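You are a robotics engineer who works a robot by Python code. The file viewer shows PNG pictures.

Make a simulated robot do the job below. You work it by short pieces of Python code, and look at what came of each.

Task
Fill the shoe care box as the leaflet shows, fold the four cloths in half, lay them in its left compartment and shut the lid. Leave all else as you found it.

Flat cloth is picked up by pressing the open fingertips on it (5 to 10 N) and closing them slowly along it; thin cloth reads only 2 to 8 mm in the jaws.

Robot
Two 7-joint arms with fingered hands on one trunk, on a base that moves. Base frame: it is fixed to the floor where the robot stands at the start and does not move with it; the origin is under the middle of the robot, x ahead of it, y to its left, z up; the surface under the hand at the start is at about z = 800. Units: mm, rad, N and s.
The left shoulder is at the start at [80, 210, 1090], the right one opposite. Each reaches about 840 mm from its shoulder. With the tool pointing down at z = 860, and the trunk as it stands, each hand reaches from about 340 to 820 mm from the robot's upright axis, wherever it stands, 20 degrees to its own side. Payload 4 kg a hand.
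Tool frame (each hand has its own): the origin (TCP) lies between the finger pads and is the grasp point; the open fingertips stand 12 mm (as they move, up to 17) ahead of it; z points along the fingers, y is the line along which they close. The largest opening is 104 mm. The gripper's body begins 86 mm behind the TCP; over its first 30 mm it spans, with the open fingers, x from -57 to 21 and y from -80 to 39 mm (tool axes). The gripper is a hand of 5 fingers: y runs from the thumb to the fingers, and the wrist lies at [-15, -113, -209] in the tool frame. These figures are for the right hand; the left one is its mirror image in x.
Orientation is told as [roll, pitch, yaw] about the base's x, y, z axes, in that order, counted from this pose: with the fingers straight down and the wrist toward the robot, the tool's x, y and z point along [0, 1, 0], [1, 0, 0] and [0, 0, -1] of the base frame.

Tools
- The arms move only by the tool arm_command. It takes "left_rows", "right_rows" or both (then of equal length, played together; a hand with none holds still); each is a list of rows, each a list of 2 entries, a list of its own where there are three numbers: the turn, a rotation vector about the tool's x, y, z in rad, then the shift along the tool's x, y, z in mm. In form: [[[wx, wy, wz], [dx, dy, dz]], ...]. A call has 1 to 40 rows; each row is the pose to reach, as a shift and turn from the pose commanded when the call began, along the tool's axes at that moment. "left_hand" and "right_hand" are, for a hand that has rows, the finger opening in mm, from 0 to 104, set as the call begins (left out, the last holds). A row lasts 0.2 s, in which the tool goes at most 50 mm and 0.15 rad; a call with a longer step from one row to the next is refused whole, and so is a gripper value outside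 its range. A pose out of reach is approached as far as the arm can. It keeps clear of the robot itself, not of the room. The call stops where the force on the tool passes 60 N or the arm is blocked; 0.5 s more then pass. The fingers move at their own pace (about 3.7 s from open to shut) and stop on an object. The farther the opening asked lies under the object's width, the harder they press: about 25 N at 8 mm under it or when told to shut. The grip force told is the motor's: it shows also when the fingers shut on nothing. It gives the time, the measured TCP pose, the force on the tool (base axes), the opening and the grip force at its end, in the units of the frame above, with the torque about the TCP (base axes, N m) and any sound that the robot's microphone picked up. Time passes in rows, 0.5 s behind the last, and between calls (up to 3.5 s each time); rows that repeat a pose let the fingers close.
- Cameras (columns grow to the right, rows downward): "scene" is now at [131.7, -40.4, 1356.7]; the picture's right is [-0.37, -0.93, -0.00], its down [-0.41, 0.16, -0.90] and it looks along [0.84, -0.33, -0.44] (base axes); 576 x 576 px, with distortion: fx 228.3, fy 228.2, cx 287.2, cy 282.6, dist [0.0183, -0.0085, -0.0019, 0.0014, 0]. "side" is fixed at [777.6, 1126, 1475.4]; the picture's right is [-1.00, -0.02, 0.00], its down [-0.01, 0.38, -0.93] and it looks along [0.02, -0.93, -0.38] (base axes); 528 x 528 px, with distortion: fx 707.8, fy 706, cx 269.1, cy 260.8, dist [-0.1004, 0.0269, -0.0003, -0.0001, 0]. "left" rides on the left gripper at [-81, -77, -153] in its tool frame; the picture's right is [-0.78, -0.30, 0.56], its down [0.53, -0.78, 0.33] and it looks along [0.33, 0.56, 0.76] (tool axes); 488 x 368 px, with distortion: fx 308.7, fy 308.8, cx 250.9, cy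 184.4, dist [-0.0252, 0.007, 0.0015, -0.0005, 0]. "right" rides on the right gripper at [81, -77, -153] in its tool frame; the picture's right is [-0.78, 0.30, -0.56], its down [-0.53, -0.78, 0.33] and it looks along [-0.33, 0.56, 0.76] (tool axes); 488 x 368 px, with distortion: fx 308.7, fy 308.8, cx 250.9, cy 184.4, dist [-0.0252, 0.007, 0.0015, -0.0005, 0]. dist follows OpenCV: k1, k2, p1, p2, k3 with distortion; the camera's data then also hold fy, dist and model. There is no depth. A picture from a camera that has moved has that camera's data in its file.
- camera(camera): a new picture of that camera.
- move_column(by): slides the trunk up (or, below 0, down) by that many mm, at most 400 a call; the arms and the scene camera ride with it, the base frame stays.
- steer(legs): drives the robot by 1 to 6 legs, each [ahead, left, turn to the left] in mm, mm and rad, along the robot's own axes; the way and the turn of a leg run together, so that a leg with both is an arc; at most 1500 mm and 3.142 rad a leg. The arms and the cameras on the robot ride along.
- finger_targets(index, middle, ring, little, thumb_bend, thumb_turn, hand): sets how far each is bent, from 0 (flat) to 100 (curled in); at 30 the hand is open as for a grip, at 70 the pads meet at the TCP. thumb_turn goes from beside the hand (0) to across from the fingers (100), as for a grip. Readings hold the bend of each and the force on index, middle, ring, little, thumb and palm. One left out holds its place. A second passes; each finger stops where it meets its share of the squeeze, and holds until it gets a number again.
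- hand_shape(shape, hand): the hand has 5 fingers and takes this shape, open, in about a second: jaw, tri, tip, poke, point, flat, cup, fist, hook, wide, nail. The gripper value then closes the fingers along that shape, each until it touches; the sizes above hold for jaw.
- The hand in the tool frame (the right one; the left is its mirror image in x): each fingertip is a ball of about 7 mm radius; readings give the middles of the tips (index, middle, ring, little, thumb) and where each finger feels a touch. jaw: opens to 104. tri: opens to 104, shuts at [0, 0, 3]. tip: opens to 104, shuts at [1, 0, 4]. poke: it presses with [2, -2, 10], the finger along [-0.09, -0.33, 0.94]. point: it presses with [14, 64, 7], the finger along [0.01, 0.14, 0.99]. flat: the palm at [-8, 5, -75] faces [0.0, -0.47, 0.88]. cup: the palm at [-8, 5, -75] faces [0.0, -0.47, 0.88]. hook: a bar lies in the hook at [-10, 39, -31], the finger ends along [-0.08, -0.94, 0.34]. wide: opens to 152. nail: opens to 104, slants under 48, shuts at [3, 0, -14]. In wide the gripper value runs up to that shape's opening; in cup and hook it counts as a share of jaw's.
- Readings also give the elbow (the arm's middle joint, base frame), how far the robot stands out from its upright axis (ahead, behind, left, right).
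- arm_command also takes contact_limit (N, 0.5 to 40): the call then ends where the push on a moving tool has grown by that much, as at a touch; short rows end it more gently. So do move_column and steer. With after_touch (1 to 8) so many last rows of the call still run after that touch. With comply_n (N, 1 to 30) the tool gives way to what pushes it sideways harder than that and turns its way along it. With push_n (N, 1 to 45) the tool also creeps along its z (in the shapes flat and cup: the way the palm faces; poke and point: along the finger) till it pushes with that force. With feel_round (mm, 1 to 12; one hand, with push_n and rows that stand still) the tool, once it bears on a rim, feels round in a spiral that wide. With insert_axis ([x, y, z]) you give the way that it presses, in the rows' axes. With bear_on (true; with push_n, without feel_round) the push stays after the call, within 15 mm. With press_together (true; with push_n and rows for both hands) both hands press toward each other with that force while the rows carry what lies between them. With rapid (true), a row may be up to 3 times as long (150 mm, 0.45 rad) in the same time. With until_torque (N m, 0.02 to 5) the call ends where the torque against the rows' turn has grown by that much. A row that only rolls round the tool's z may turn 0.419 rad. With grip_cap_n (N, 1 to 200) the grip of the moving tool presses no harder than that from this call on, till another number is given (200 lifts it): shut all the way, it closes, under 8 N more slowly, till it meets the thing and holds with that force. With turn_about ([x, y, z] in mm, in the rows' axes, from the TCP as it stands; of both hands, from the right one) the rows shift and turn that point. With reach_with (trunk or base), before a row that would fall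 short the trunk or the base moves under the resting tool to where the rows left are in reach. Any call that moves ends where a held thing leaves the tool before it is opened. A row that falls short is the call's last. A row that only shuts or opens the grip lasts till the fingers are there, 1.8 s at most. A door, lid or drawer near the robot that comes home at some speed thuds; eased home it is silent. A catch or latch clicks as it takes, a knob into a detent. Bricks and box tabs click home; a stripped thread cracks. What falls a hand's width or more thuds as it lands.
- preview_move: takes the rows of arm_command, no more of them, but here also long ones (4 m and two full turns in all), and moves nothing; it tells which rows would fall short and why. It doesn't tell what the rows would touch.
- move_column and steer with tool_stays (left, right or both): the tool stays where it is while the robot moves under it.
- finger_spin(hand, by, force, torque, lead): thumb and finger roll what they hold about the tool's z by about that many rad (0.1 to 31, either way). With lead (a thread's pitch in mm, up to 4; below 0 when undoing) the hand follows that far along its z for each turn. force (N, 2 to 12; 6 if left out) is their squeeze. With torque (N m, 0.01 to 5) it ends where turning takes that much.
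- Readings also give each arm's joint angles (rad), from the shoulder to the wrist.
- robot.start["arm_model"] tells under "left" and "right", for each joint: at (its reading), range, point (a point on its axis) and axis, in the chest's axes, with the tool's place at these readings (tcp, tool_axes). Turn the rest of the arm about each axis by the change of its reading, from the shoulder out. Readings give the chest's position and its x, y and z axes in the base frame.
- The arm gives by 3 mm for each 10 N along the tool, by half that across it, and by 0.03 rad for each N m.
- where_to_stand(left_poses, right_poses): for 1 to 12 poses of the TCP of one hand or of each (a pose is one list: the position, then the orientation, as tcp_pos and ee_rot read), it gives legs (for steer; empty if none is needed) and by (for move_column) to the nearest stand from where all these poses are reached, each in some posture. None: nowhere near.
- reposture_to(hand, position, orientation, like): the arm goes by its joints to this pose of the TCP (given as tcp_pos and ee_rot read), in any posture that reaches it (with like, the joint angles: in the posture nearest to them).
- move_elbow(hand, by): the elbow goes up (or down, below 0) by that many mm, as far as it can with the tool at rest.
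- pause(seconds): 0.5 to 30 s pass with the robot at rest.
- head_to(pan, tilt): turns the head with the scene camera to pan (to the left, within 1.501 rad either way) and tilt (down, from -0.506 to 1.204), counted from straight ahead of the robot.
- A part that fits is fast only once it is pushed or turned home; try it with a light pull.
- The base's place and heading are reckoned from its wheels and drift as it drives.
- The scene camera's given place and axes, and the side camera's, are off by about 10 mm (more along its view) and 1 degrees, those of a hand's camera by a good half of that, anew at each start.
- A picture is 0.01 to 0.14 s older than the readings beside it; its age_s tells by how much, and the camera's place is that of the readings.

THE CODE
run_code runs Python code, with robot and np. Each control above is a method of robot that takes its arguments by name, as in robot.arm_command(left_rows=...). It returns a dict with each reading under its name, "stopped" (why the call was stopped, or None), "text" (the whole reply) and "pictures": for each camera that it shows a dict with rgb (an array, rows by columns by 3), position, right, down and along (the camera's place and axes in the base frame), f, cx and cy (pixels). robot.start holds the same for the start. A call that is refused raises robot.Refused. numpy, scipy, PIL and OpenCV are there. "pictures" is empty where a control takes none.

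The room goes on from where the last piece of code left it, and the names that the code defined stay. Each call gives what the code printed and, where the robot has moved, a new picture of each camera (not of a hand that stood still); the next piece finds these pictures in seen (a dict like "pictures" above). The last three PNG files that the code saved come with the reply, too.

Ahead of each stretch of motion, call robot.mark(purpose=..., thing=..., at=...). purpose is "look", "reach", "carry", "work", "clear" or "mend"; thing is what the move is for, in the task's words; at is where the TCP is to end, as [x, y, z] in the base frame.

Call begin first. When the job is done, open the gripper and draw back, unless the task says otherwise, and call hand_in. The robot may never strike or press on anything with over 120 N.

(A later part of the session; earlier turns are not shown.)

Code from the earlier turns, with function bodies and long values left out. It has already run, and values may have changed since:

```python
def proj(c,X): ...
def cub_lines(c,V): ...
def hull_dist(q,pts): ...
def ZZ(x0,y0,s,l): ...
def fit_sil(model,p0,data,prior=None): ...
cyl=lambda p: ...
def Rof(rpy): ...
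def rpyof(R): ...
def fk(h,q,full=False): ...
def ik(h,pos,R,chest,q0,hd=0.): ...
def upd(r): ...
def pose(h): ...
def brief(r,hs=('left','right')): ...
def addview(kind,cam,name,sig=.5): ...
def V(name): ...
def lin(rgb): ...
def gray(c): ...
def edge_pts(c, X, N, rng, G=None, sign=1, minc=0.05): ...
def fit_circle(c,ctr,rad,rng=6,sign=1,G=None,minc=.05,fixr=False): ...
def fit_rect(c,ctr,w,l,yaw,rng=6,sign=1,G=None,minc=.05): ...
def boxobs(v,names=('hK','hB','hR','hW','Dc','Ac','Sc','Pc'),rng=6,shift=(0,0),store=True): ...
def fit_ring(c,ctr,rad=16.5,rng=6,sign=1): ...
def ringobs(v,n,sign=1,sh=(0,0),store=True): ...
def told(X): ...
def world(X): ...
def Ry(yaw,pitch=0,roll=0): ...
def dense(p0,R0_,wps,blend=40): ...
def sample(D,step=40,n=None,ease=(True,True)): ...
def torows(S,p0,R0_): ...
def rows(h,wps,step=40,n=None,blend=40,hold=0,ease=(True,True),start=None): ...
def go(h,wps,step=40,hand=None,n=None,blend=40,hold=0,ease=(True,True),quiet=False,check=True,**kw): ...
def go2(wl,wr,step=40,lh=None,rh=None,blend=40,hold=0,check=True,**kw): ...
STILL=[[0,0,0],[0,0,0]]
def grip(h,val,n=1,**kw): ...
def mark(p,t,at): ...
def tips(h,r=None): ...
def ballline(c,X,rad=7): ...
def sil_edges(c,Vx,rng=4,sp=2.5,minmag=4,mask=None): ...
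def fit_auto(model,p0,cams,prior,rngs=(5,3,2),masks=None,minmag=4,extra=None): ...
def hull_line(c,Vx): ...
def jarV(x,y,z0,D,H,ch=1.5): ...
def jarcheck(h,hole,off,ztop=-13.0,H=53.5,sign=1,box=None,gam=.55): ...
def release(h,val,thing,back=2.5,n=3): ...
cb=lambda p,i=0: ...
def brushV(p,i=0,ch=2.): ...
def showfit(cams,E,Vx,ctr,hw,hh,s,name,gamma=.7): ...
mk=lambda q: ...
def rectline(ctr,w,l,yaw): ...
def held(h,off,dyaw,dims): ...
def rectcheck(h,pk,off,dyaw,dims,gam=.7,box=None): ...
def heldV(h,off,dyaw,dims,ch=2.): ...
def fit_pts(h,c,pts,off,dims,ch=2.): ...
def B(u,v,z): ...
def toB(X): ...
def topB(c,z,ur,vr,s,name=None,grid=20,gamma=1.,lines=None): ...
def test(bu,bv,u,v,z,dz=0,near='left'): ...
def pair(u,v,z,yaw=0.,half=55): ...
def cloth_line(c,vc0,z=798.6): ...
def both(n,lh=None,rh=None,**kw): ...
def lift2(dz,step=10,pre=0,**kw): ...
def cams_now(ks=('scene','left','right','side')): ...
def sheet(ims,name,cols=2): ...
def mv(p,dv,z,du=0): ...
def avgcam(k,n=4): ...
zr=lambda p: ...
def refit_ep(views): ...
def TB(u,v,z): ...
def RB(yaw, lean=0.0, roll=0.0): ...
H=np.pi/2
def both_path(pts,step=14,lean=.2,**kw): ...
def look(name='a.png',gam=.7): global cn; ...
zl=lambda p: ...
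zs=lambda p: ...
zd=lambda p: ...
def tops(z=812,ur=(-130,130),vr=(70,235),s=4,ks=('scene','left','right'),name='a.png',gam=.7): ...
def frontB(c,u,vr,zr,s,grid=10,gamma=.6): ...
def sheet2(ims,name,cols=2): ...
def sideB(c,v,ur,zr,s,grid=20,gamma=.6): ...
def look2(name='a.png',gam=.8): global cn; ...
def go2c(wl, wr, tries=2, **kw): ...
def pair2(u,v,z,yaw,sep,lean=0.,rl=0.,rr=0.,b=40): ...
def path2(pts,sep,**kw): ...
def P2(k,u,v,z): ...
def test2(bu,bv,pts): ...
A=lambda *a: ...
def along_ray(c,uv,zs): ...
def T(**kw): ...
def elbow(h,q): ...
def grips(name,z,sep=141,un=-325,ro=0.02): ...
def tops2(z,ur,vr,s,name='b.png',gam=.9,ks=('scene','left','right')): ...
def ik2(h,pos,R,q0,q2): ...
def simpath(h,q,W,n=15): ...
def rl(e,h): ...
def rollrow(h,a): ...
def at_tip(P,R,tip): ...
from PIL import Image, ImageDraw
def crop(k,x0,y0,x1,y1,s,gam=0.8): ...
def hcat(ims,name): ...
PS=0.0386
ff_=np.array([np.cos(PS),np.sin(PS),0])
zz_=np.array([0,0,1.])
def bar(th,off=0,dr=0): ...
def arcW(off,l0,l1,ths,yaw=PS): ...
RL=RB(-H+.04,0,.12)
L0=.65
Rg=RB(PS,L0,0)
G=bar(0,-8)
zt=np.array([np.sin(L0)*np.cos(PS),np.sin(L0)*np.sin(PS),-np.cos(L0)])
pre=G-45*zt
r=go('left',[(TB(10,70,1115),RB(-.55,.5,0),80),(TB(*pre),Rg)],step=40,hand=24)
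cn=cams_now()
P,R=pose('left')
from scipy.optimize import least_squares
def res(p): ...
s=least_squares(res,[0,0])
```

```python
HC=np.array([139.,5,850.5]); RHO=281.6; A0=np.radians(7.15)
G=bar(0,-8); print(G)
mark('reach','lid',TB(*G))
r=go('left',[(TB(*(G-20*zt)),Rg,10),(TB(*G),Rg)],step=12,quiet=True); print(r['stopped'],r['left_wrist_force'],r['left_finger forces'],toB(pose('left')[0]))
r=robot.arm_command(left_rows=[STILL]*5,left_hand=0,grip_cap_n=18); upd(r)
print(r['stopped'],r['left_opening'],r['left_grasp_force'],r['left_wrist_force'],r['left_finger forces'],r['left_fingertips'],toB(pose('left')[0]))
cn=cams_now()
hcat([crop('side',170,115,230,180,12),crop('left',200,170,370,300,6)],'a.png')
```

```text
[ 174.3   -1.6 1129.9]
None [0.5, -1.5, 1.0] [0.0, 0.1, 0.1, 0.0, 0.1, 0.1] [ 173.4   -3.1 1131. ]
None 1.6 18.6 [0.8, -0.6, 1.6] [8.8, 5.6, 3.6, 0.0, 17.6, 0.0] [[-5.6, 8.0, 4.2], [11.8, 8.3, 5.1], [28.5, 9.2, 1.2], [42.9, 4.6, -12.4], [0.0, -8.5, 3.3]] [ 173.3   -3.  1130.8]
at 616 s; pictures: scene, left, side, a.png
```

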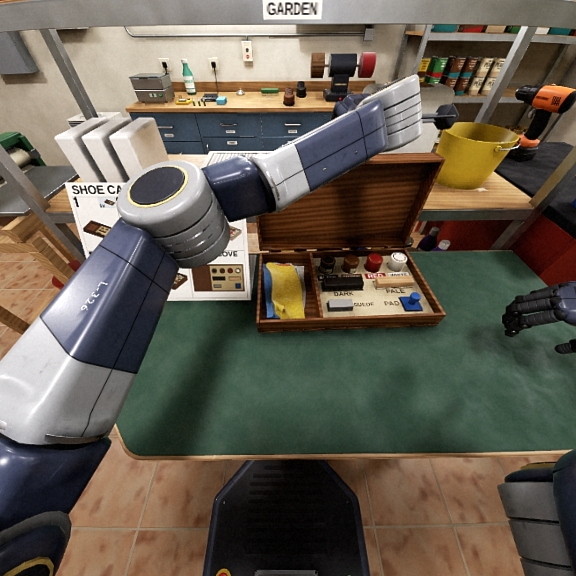

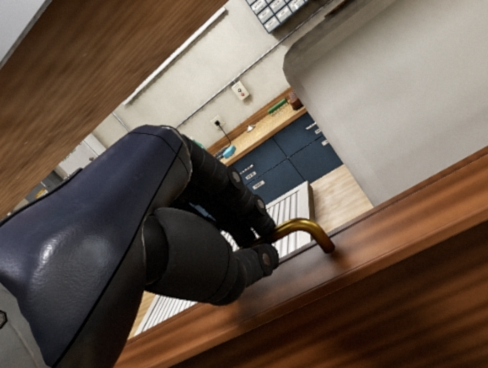

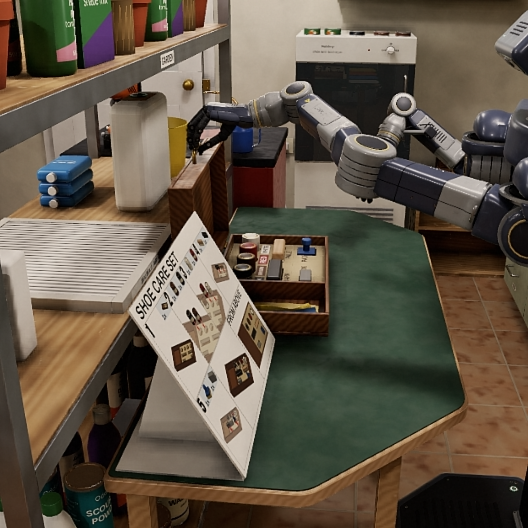

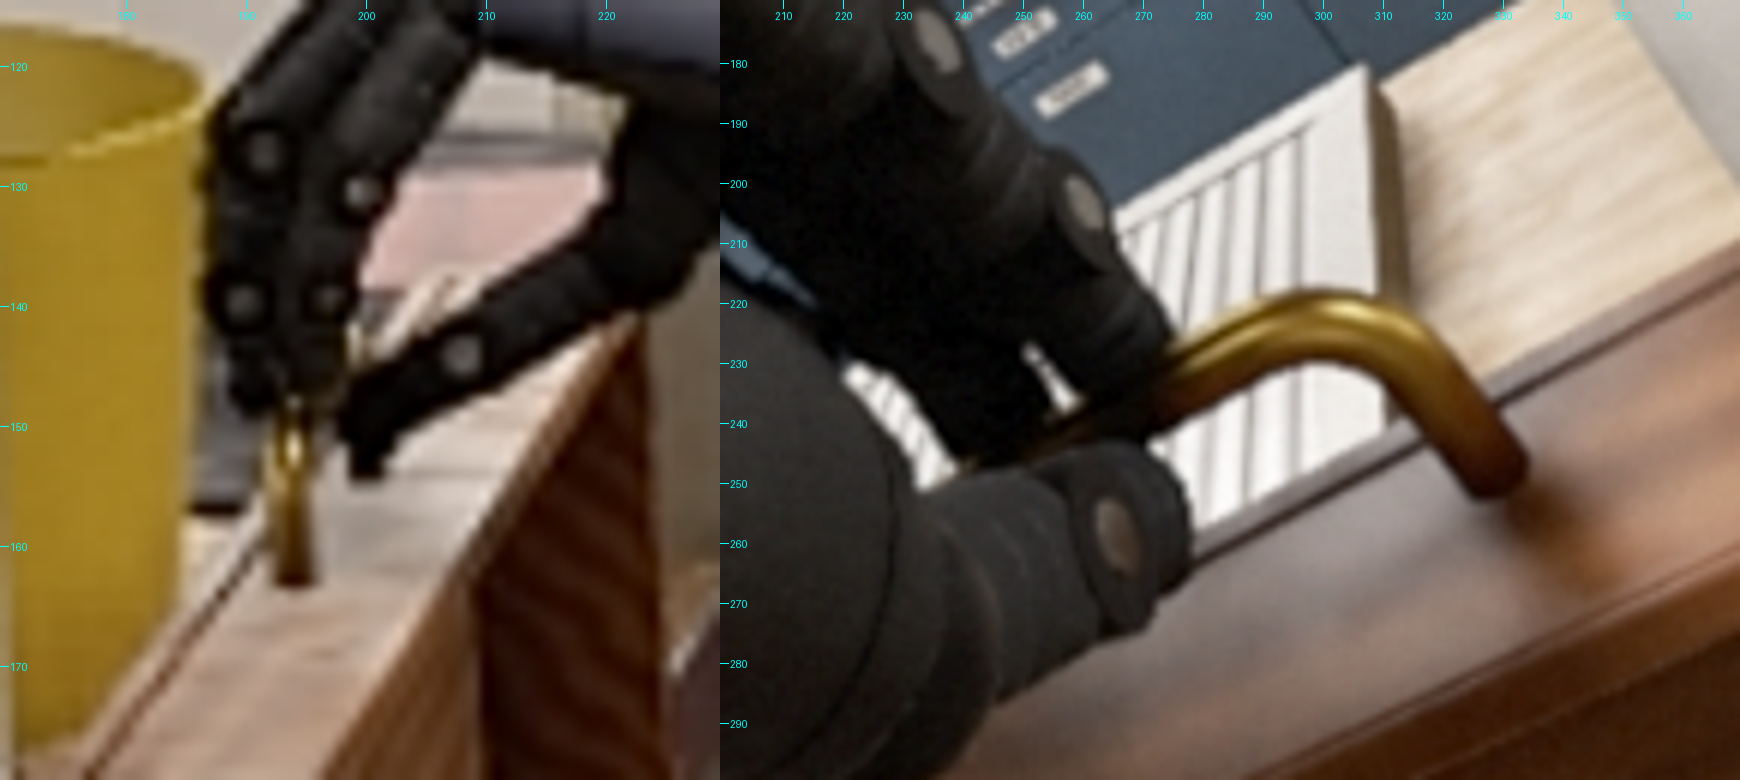

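```python
L1=.8
def arc(ths,off=-8,dr=0): return [(TB(*bar(t,off,dr)),RB(PS,L0+(L1-L0)*t/92,0),6) for t in ths]
box0=cn['scene']['rgb'].copy(); side0=cn['side']['rgb'].copy()
mark('work','lid',TB(*bar(92,-8)))
r=go('left',arc([3,6,9,12,15]),step=8,contact_limit=8,ease=(True,False))
cn=cams_now()
hcat([crop('side',150,100,350,345,3),crop('left',200,170,370,300,5)],'a.png')
print(np.abs(cn['side']['rgb'][285:340,300:340].astype(float)-side0[285:340,300:340]).mean())
```

```text
rows 11
t 619.2 stopped None base [276.9, -165.4, -0.097] chest [276.1, -166.4, 1094.3]
  left [895.5, -380.1, 1131.1] [-0.033, -0.677, -0.031] F [1.5, -1.1, 5.1] T [0.18, 0.1, 0.08] open 1.6 grip 18.2 jaw ff [9.2, 6.5, 4.4, 0.0, 16.8, 0.1]
    tips [[-5.6, 8.0, 4.2], [10.6, 8.8, 4.2], [28.0, 7.3, 0.1], [42.9, 4.6, -12.4], [0.0, -8.5, 3.3]] q [-0.297, 1.861, -1.562, 1.002, 0.524, -1.401, 1.386] elb [647.0, -53.0, 1180.0]
  > left_touch: [[-6.4, 2.9, 3.5], [11.0, 3.4, 4.1], [28.2, 4.4, 1.4], -, [0.0, -5.1, 2.8]]
  > left joints allow a turn about the tool's z of: [1.92, -0.698]
3.168939393939394
at 619 s; pictures: scene, left, side, a.png
```

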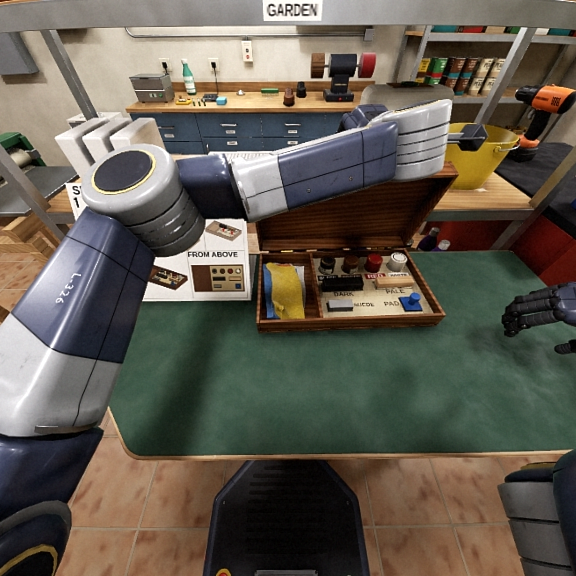

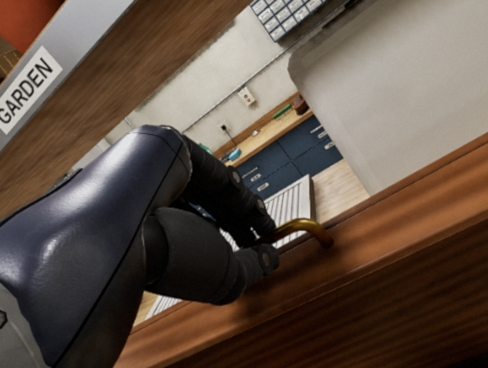

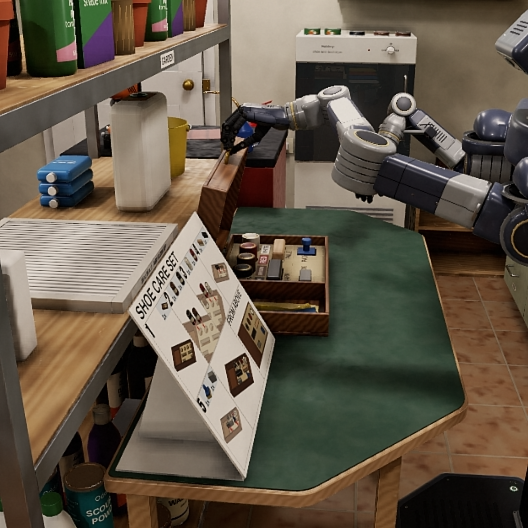

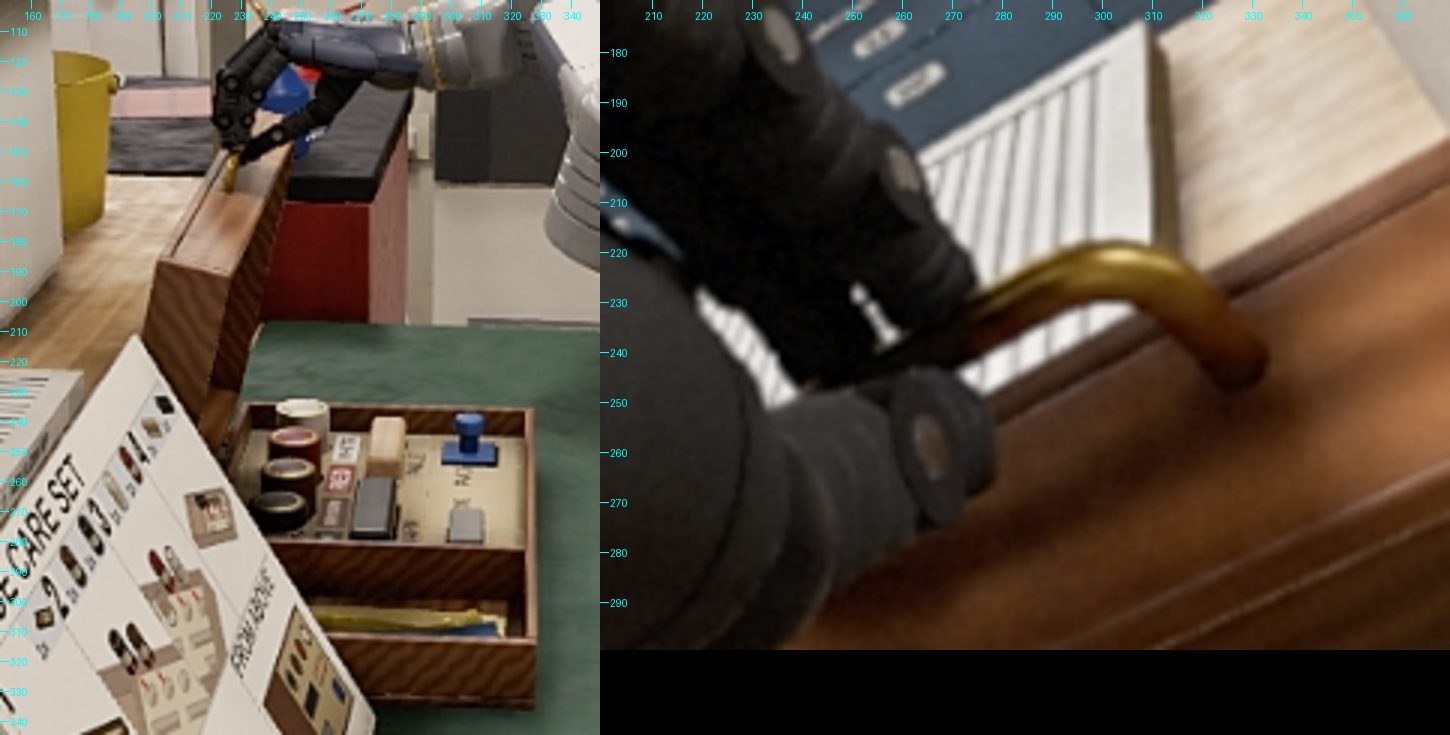

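```python
r=go('left',arc(list(range(19,80,4))+[82],dr=1.5),step=20,ease=(True,True))
cn=cams_now()
print(toB(pose('left')[0]), bar(82,-8,1.5))
hcat([crop('side',190,180,390,345,4),crop('left',200,170,370,300,5)],'a.png')
print(np.abs(cn['side']['rgb'][315:340,300:340].astype(float)-side0[315:340,300:340]).mean())
```

```text
rows 19
t 623.4 stopped None base [276.9, -165.4, -0.097] chest [278.0, -167.1, 1093.5]
  left [664.7, -369.2, 921.4] [-0.031, -0.78, -0.035] F [10.3, 0.1, -3.1] T [0.18, 0.14, -0.2] open 0.8 grip 17.6 jaw ff [8.9, 4.2, 4.4, 0.2, 14.7, 0.0]
    tips [[-6.1, 7.3, 4.1], [11.5, 7.3, 4.9], [26.9, 8.6, 0.5], [42.9, 4.6, -12.4], [0.1, -7.4, 1.9]] q [-0.607, 1.672, -2.059, 1.583, 0.548, -2.011, 2.225] elb [612.0, -140.0, 1133.0]
  > left_touch: [[-6.5, 4.7, 0.3], [11.0, 4.0, -0.1], [27.6, 5.3, -1.5], -, [-0.8, -3.0, -1.4]]
  > left joints allow a turn about the tool's z of: [0.698, -0.349]
[-130.4  -14.   921.4] [-133.7  -13.5  924.5]
13.239
at 623 s; pictures: scene, left, side, a.png
```

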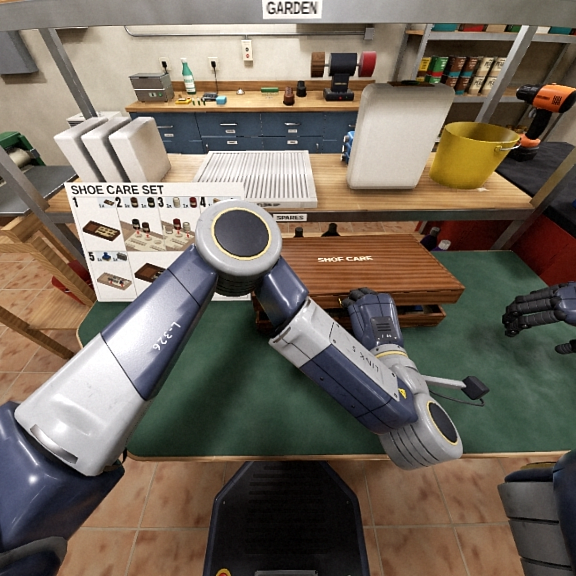

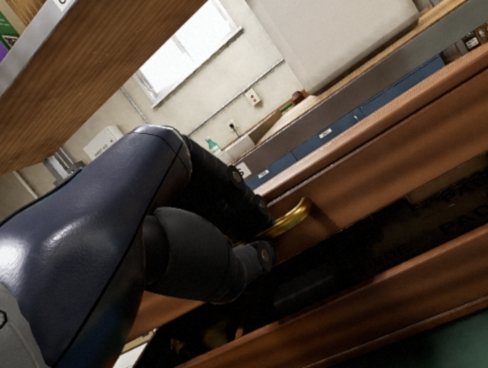

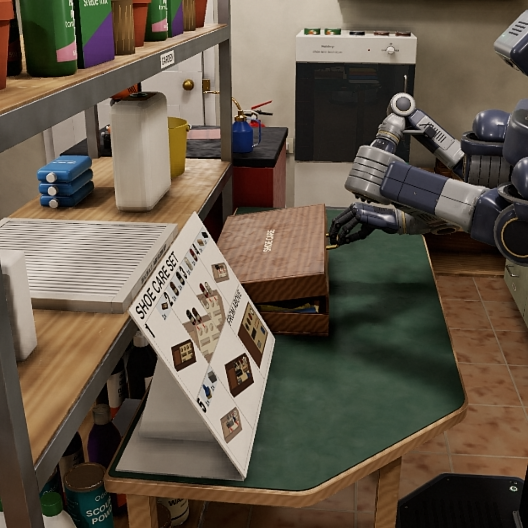

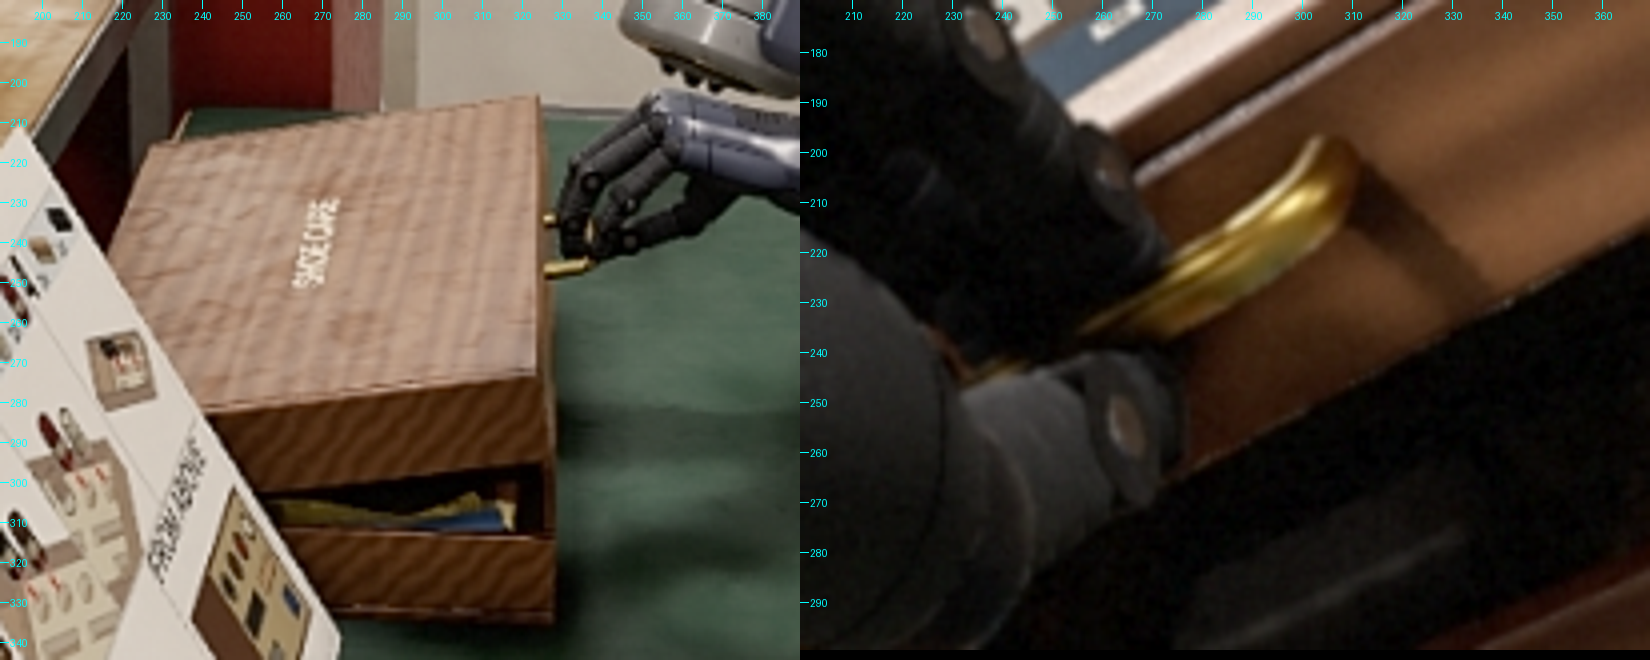

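```python
mark('work','lid',TB(*bar(92,-8,-4)))
W=[(TB(*bar(84,-8,-2)),RB(PS,.775,0),6),(TB(*bar(87.5,-8,-4)),RB(PS,.76,0))]
r=go('left',W,step=8,quiet=True); print(r['stopped'],r['left_wrist_force'],r['left_finger forces'],toB(pose('left')[0]))
W=[(TB(*bar(90,-8,-4)),RB(PS,.75,0),4),(TB(*bar(94,-8,-4)),RB(PS,.75,0))]
r=go('left',W,step=3,contact_limit=9)
print(toB(pose('left')[0])); print([l for l in r['text'].split('\n') if 'sound' in l.lower() or 'click' in l.lower() or 'thud' in l.lower()])
cn=cams_now()
hcat([crop('side',190,200,390,345,4),crop('left',200,150,400,320,4)],'a.png')
```

```text
None [6.8, 1.9, -2.3] [8.4, 4.1, 4.1, 1.8, 13.9, 0.0] [-135.3  -14.5  898.5]
rows 14
t 627.5 stopped stopped in row 11 (left hand): the force on the tool changed by as much as was asked; the commanded pose now lies on the row's line, as far along as the tool got base [276.8, -165.5, -0.099] chest [276.6, -166.8, 1095.4]
  left [657.8, -368.8, 876.5] [-0.01, -0.752, -0.042] F [3.7, -0.9, 1.2] T [0.27, 0.28, 0.18] open 1.4 grip 17.9 jaw ff [7.4, 3.1, 3.0, 4.5, 14.1, 0.0]
    tips [[-5.9, 6.8, 2.5], [10.4, 5.9, 4.1], [26.9, 8.6, 0.5], [42.7, 4.1, -13.1], [0.2, -5.2, 1.5]] q [-0.639, 1.564, -2.096, 1.518, 0.518, -1.995, 2.271] elb [608.0, -150.0, 1103.0]
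  > left_touch: [[-7.1, 4.3, -1.1], [10.2, 3.6, -1.3], [27.1, 3.5, -1.8], [42.6, 5.6, -5.6], [-0.5, -3.2, -1.5]]
  > left joints allow a turn about the tool's z of: [1.047, -0.873]
  > stopped in row 11 (left hand): the force on the tool changed by as much as was asked; the commanded pose now lies on the row's line, as far along as the tool got
[-137.3  -14.2  876.5]
[]
at 627 s; pictures: scene, left, side, a.png
```

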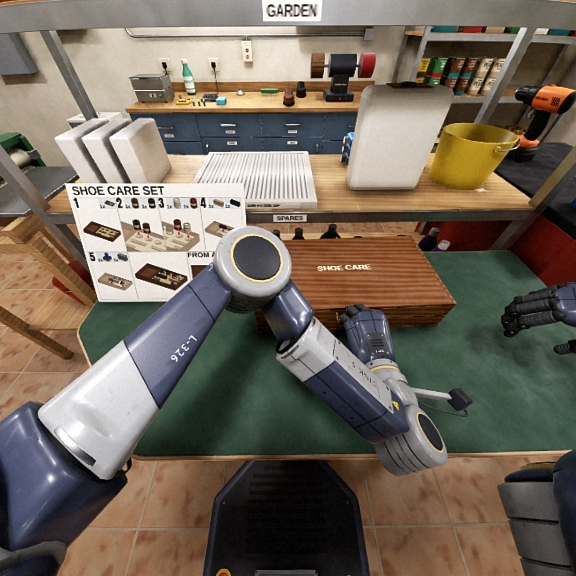

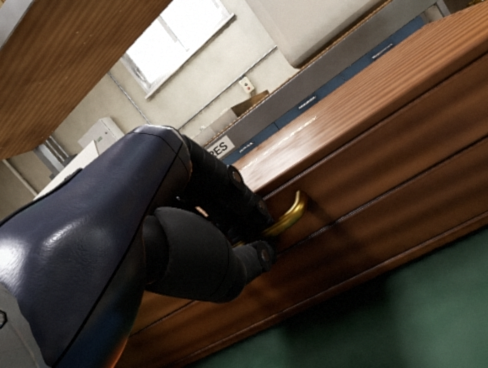

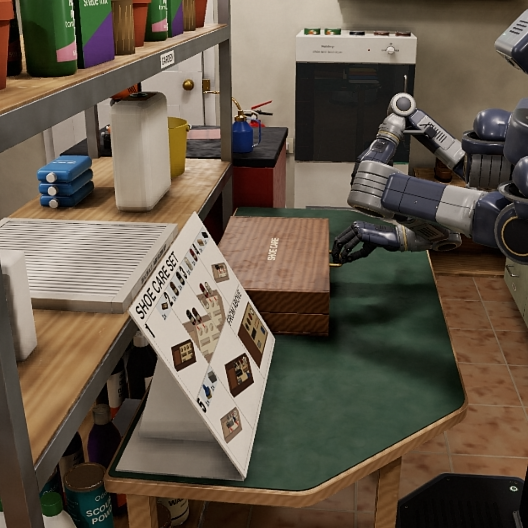

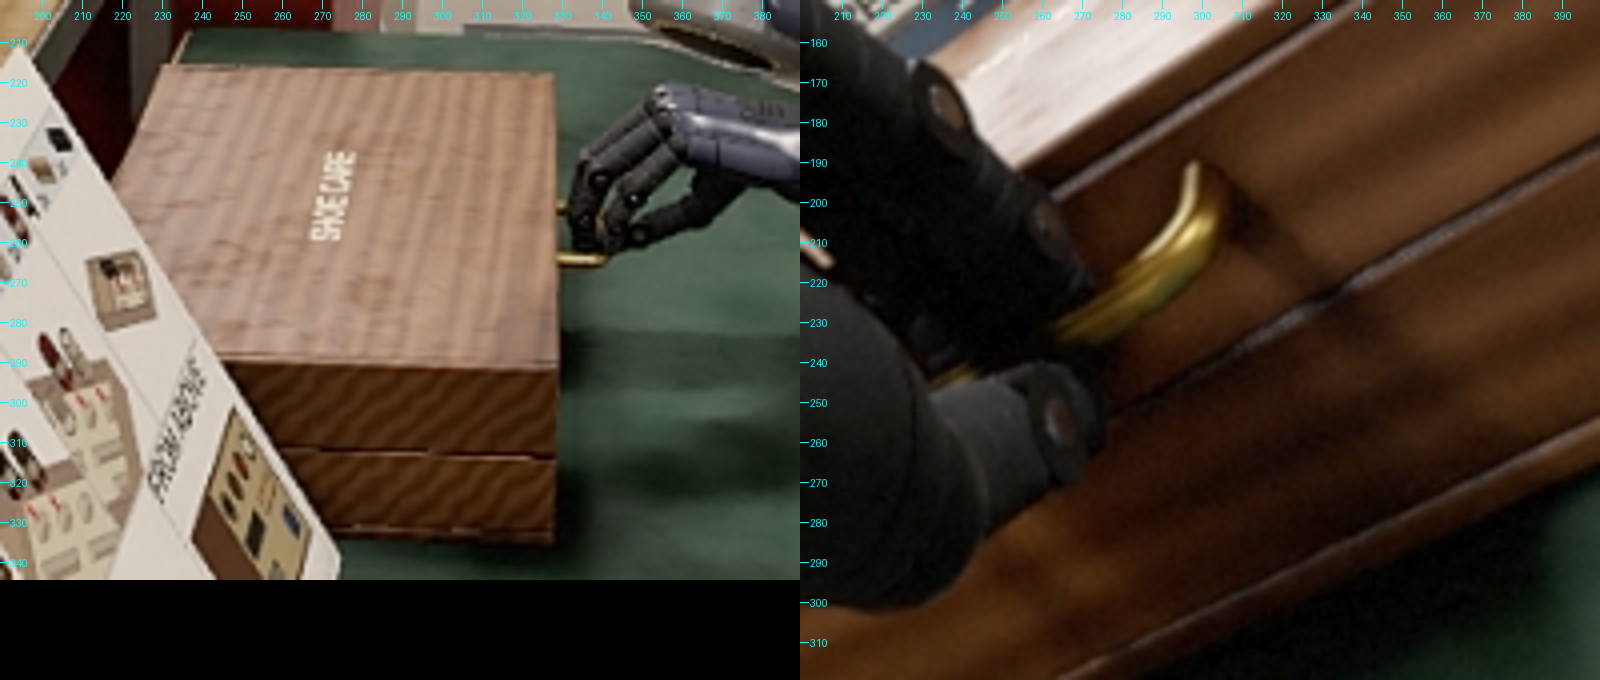

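```python
hcat([crop('scene',395,225,470,335,7),crop('side',220,205,340,230,7),crop('side',250,280,340,340,7)],'a.png')
T(scene=(456.5,304),side=(328,217.5)); T(scene=(413,235.8),side=(230,215.3))
print(r['text'])
```

```text
[-104.9 -231.6  895.8] [array([ 0.3, -1. ]), array([0.6, 0.7])]
[ 146.6 -230.3  893.2] [array([ 0.2, -0.5]), array([0.3, 0.5])]
clock: 627.5
left_tcp_pos: [657.8, -368.8, 876.5]
left_ee_rot: [-0.01, -0.752, -0.042]
left_wrist_force: [3.7, -0.9, 1.2]
left_ft_torque: [0.27, 0.28, 0.18]
left_opening: 1.4
left_grasp_force: 17.9
left_shape: jaw
left_bend: [70.0, 70.0, 70.0, 72.0, 70.0, 100.0]
left_finger forces: [7.4, 3.1, 3.0, 4.5, 14.1, 0.0]
left_fingertips: [[-5.9, 6.8, 2.5], [10.4, 5.9, 4.1], [26.9, 8.6, 0.5], [42.7, 4.1, -13.1], [0.2, -5.2, 1.5]]
left_touch: [[-7.1, 4.3, -1.1], [10.2, 3.6, -1.3], [27.1, 3.5, -1.8], [42.6, 5.6, -5.6], [-0.5, -3.2, -1.5]]
left_joint angles: [-0.639, 1.564, -2.096, 1.518, 0.518, -1.995, 2.271]
left_elbow: [608.0, -150.0, 1103.0]
right_tcp_pos: [552.0, -628.1, 948.4]
right_ee_rot: [-0.082, -0.047, 0.99]
right_wrist_force: [0.2, -0.6, 3.0]
right_ft_torque: [-0.04, 0.22, 0.22]
right_opening: 60.8
right_grasp_force: 0.1
right_shape: jaw
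right_bend: [47.0, 47.0, 47.0, 47.0, 46.0, 100.0]
right_finger forces: [0.1, 0.1, 0.1, 0.0, 0.0, 0.0]
right_fingertips: [[5.9, 37.2, 3.4], [-11.0, 36.8, 3.9], [-28.0, 37.4, 0.4], [-44.0, 39.5, -12.6], [0.3, -37.8, 3.1]]
right_joint angles: [1.714, 1.19, -0.925, 1.639, 1.864, -1.892, -1.112]
right_elbow: [255.0, -644.0, 973.0]
left joints allow a turn about the tool's z of: [1.047, -0.873]
trunk travel left (down, up): [-471.0, 369.0]
robot x, y, heading: [276.8, -165.5, -0.099]
stands out: [420.0, 270.0, 300.0, 600.0]
chest position: [276.6, -166.8, 1095.4]
chest axes: [[0.9958, -0.0918, -0.0023], [0.0918, 0.9958, 0.0019], [0.0021, -0.0021, 1.0]]
head pan, tilt: [0.0, 0.85]
stopped in row 11 (left hand): the force on the tool changed by as much as was asked; the commanded pose now lies on the row's line, as far along as the tool got
at 627 s; pictures: a.png
```

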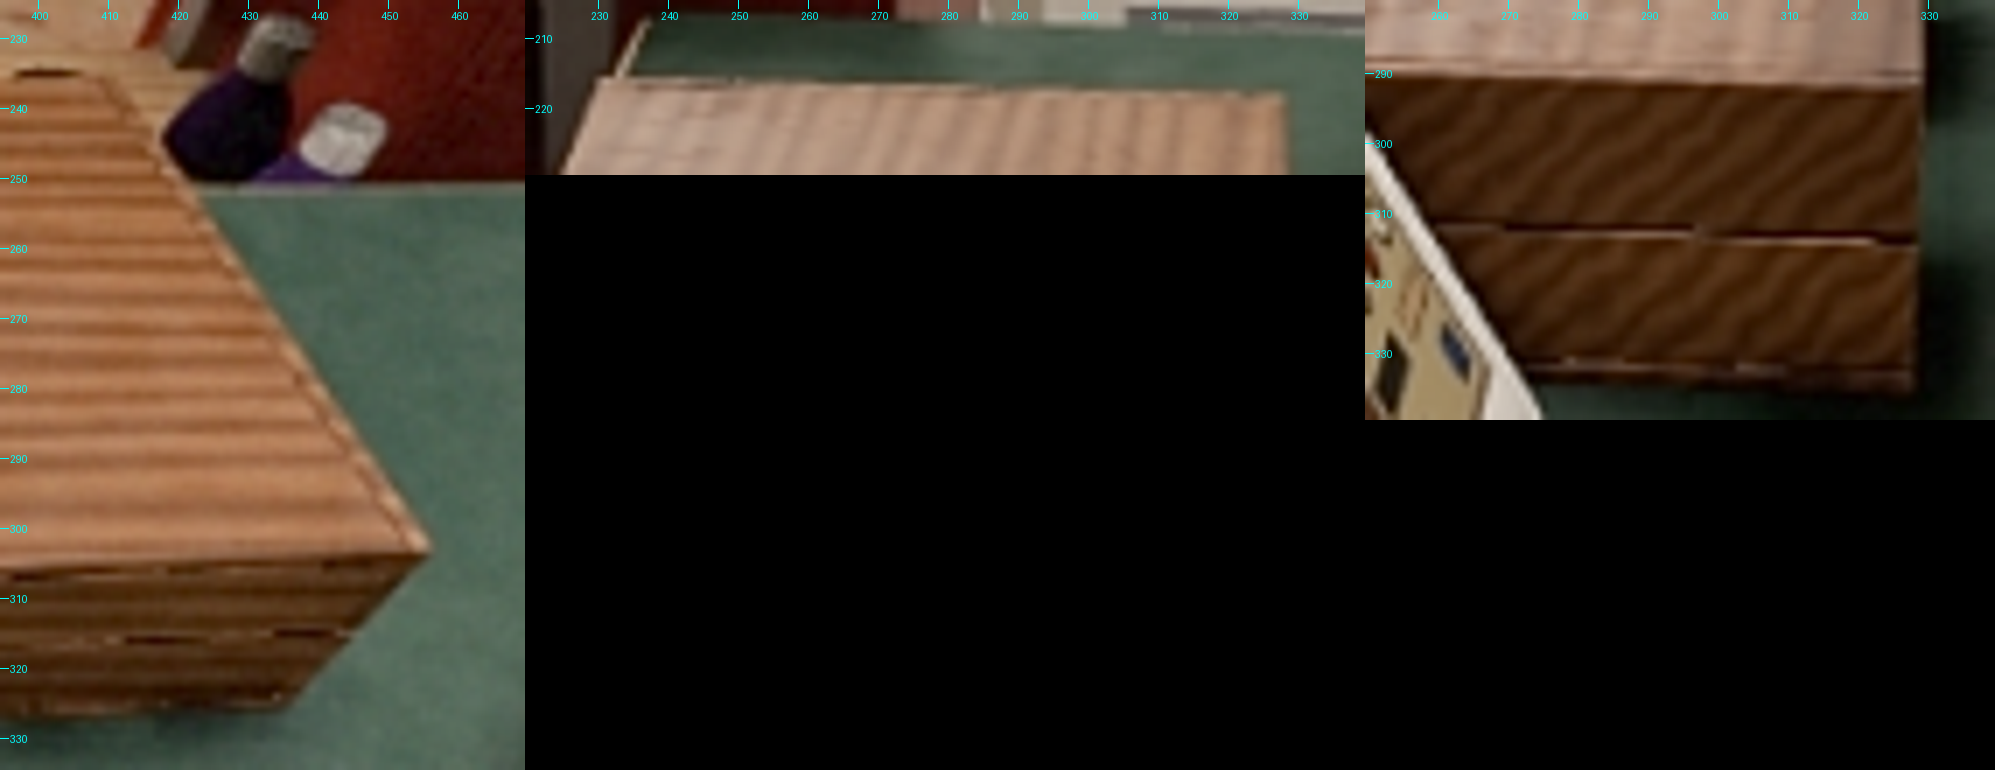

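```python
chest=np.array(r['chest position']); hd=r['robot x, y, heading'][2]
W=[(TB(-160,-13,900),RB(PS-.03,.7,0)),(TB(-200,110,940),RB(-.55,.4,0)),(TB(-230,270,950),RB(-1.0,.15,0))]
simpath('left',np.array(r['left_joint angles']),W)
mark('clear','lid',TB(-230,270,950))
r=robot.arm_command(left_rows=[STILL]*4,left_hand=20); upd(r)
print(r['stopped'],r['left_opening'],r['left_wrist_force'],r['left_finger forces'])
cn=cams_now()
hcat([crop('side',290,210,390,345,5),crop('left',200,150,400,320,4)],'a.png')
```

```text
[-160.  -13.  900.] [-0.68, 1.71, -2.13, 1.6, 0.72, -1.96, 2.33] 0.0 [-215.  192. 1149.]
[-200.  110.  940.] [-0.01, 2.11, -1.83, 2.31, 0.88, -1.47, 1.9] 0.0 [-199.  379. 1255.]
[-230.  270.  950.] [1.41, 1.94, -1.3, 2.49, 1.74, -0.74, 0.21] 0.0 [-422.  648. 1198.]
None 18.0 [-4.3, -1.0, 0.7] [0.1, 4.1, 0.1, 0.0, 0.0, 0.0]
at 630 s; pictures: scene, left, side, a.png
```

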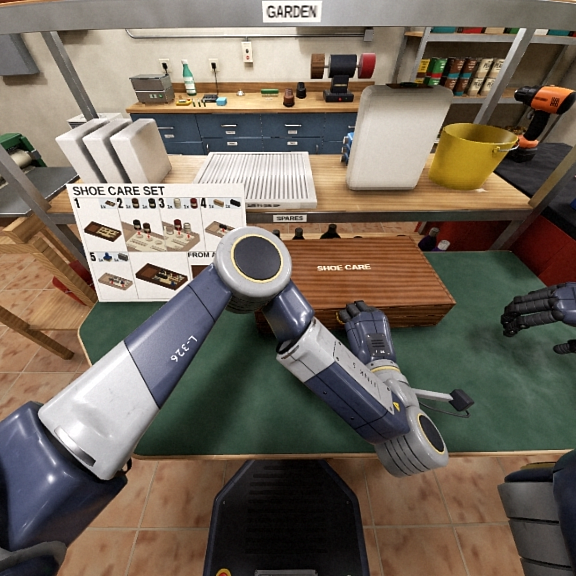

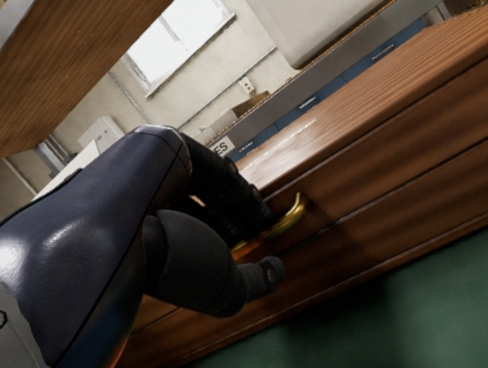

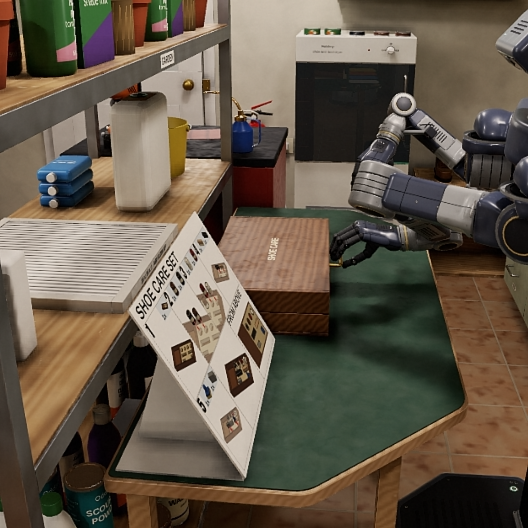

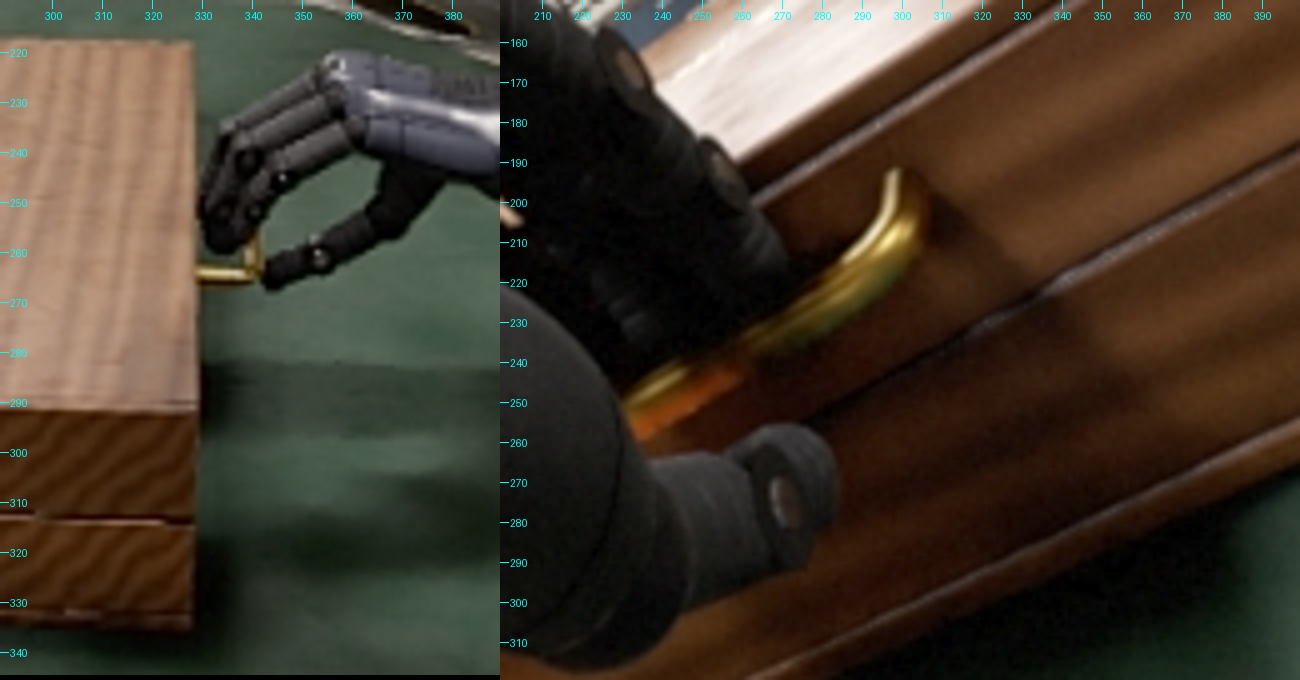

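```python
mark('clear','lid',TB(-215,170,945))
r=go('left',[(TB(-143,-14,878),RB(PS,.745,0),4),(TB(-163,-13,900),RB(PS-.03,.7,0))],step=9,quiet=True,ease=(True,False))
print(r['stopped'],r['left_wrist_force'],r['left_finger forces'])
r=go('left',[(TB(-195,70,932),RB(-.4,.48,0),40),(TB(-215,170,945),RB(-.75,.3,0))],step=35,hand=60,ease=(False,True))
cn=cams_now()
hcat([crop('scene',240,215,470,345,4),crop('side',190,200,390,345,4)],'a.png')
print([l for l in r['text'].split('\n') if 'sound' in l.lower()])
```

```text
None [0.5, -0.5, -0.1] [0.0, 0.0, 0.1, 0.0, 0.1, 0.0]
rows 10
t 634.0 stopped None base [276.8, -165.4, -0.099] chest [276.1, -165.5, 1095.5]
  left [595.9, -180.2, 945.7] [0.208, -0.222, -0.859] F [-0.3, -2.0, 0.6] T [0.2, -0.17, 0.22] open 60.0 grip 0.0 jaw ff [0.1, 0.0, 0.0, 0.1, 0.0, 0.1]
    tips [[-5.9, 36.6, 4.5], [10.9, 37.2, 3.9], [27.9, 37.0, 0.1], [43.1, 40.1, -12.7], [-0.8, -37.9, 2.9]] q [0.496, 1.868, -1.471, 2.489, 0.922, -1.354, 1.36] elb [630.0, 169.0, 1181.0]
  > left joints allow a turn about the tool's z of: [0.0, -0.873]
[]
at 634 s; pictures: scene, left, side, a.png
```

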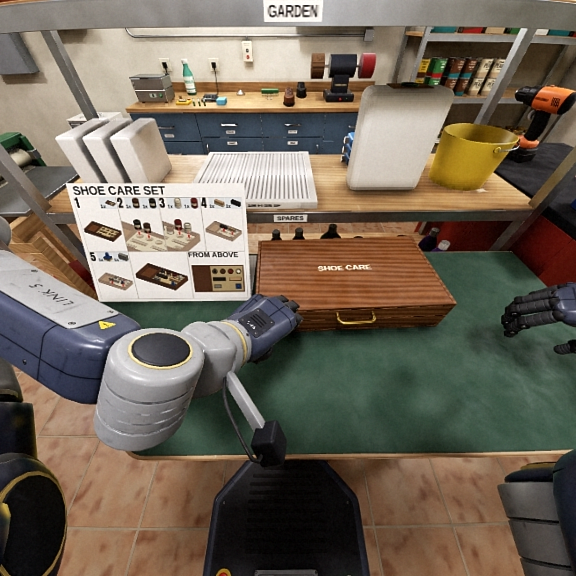

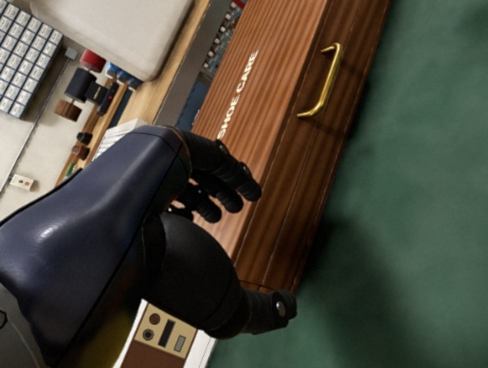

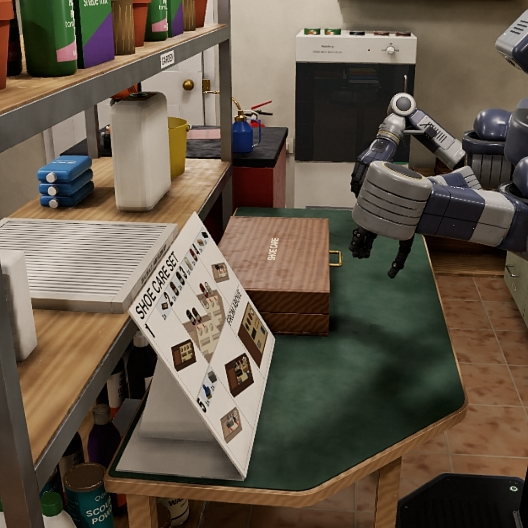

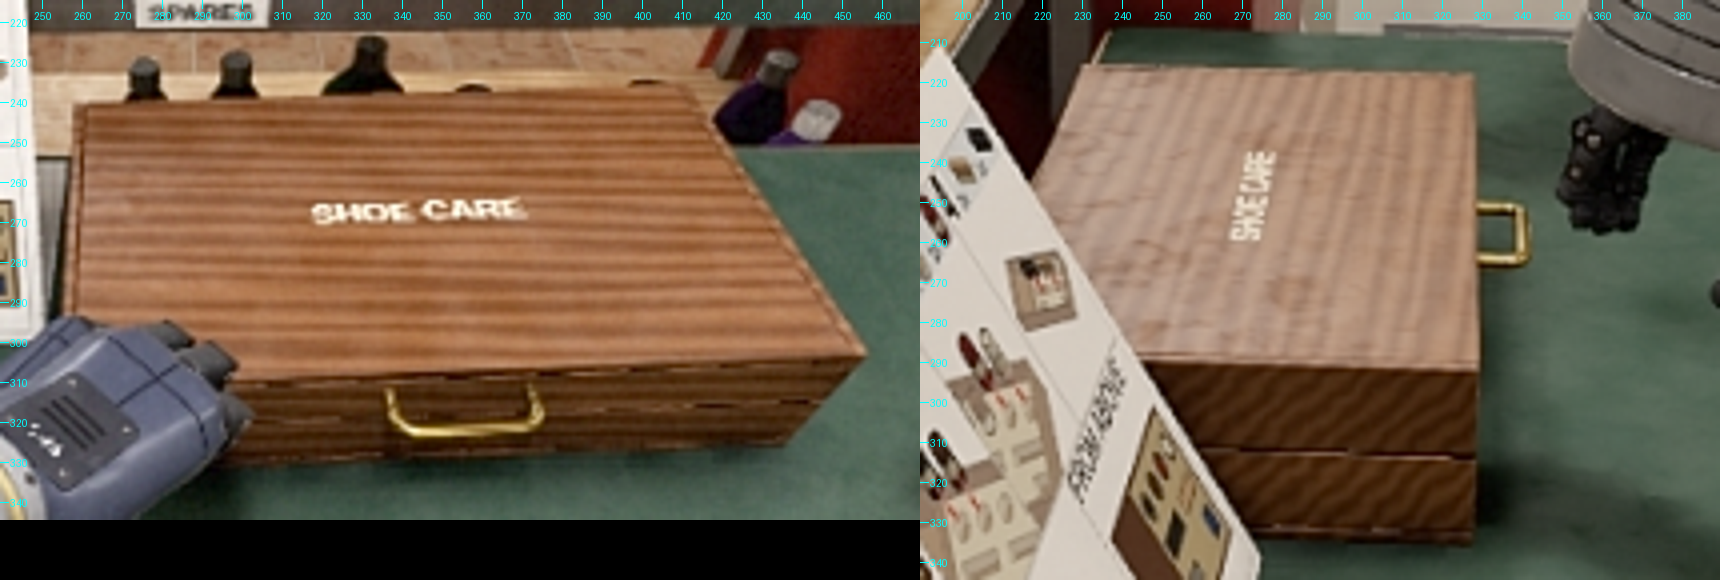

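```python
a=robot.start['pictures']['side']['rgb']; b=cn['side']['rgb']
d=np.abs(a.astype(float)-b.astype(float)).max(2)
hcat([Image.fromarray(a),Image.fromarray(b),Image.fromarray(np.clip(d*3,0,255).astype(np.uint8)).convert('RGB')],'a.png')
```

```text
at 634 s; pictures: a.png
```

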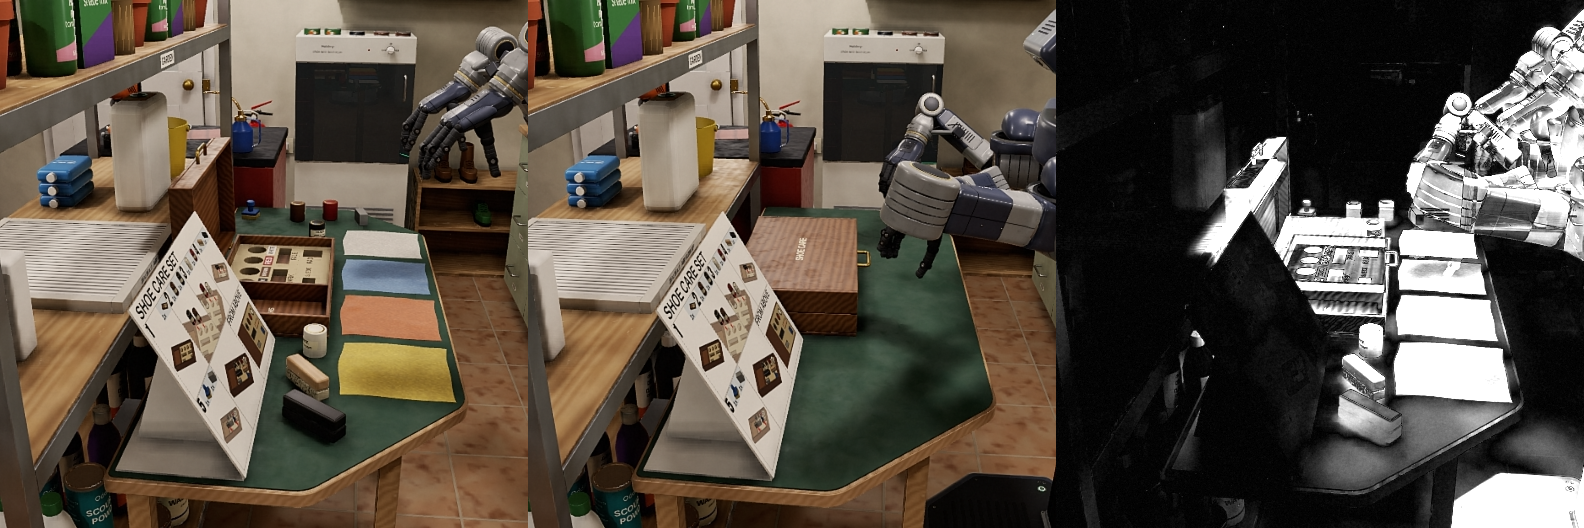

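Request:
hand_in()

```text
Handed in.
```

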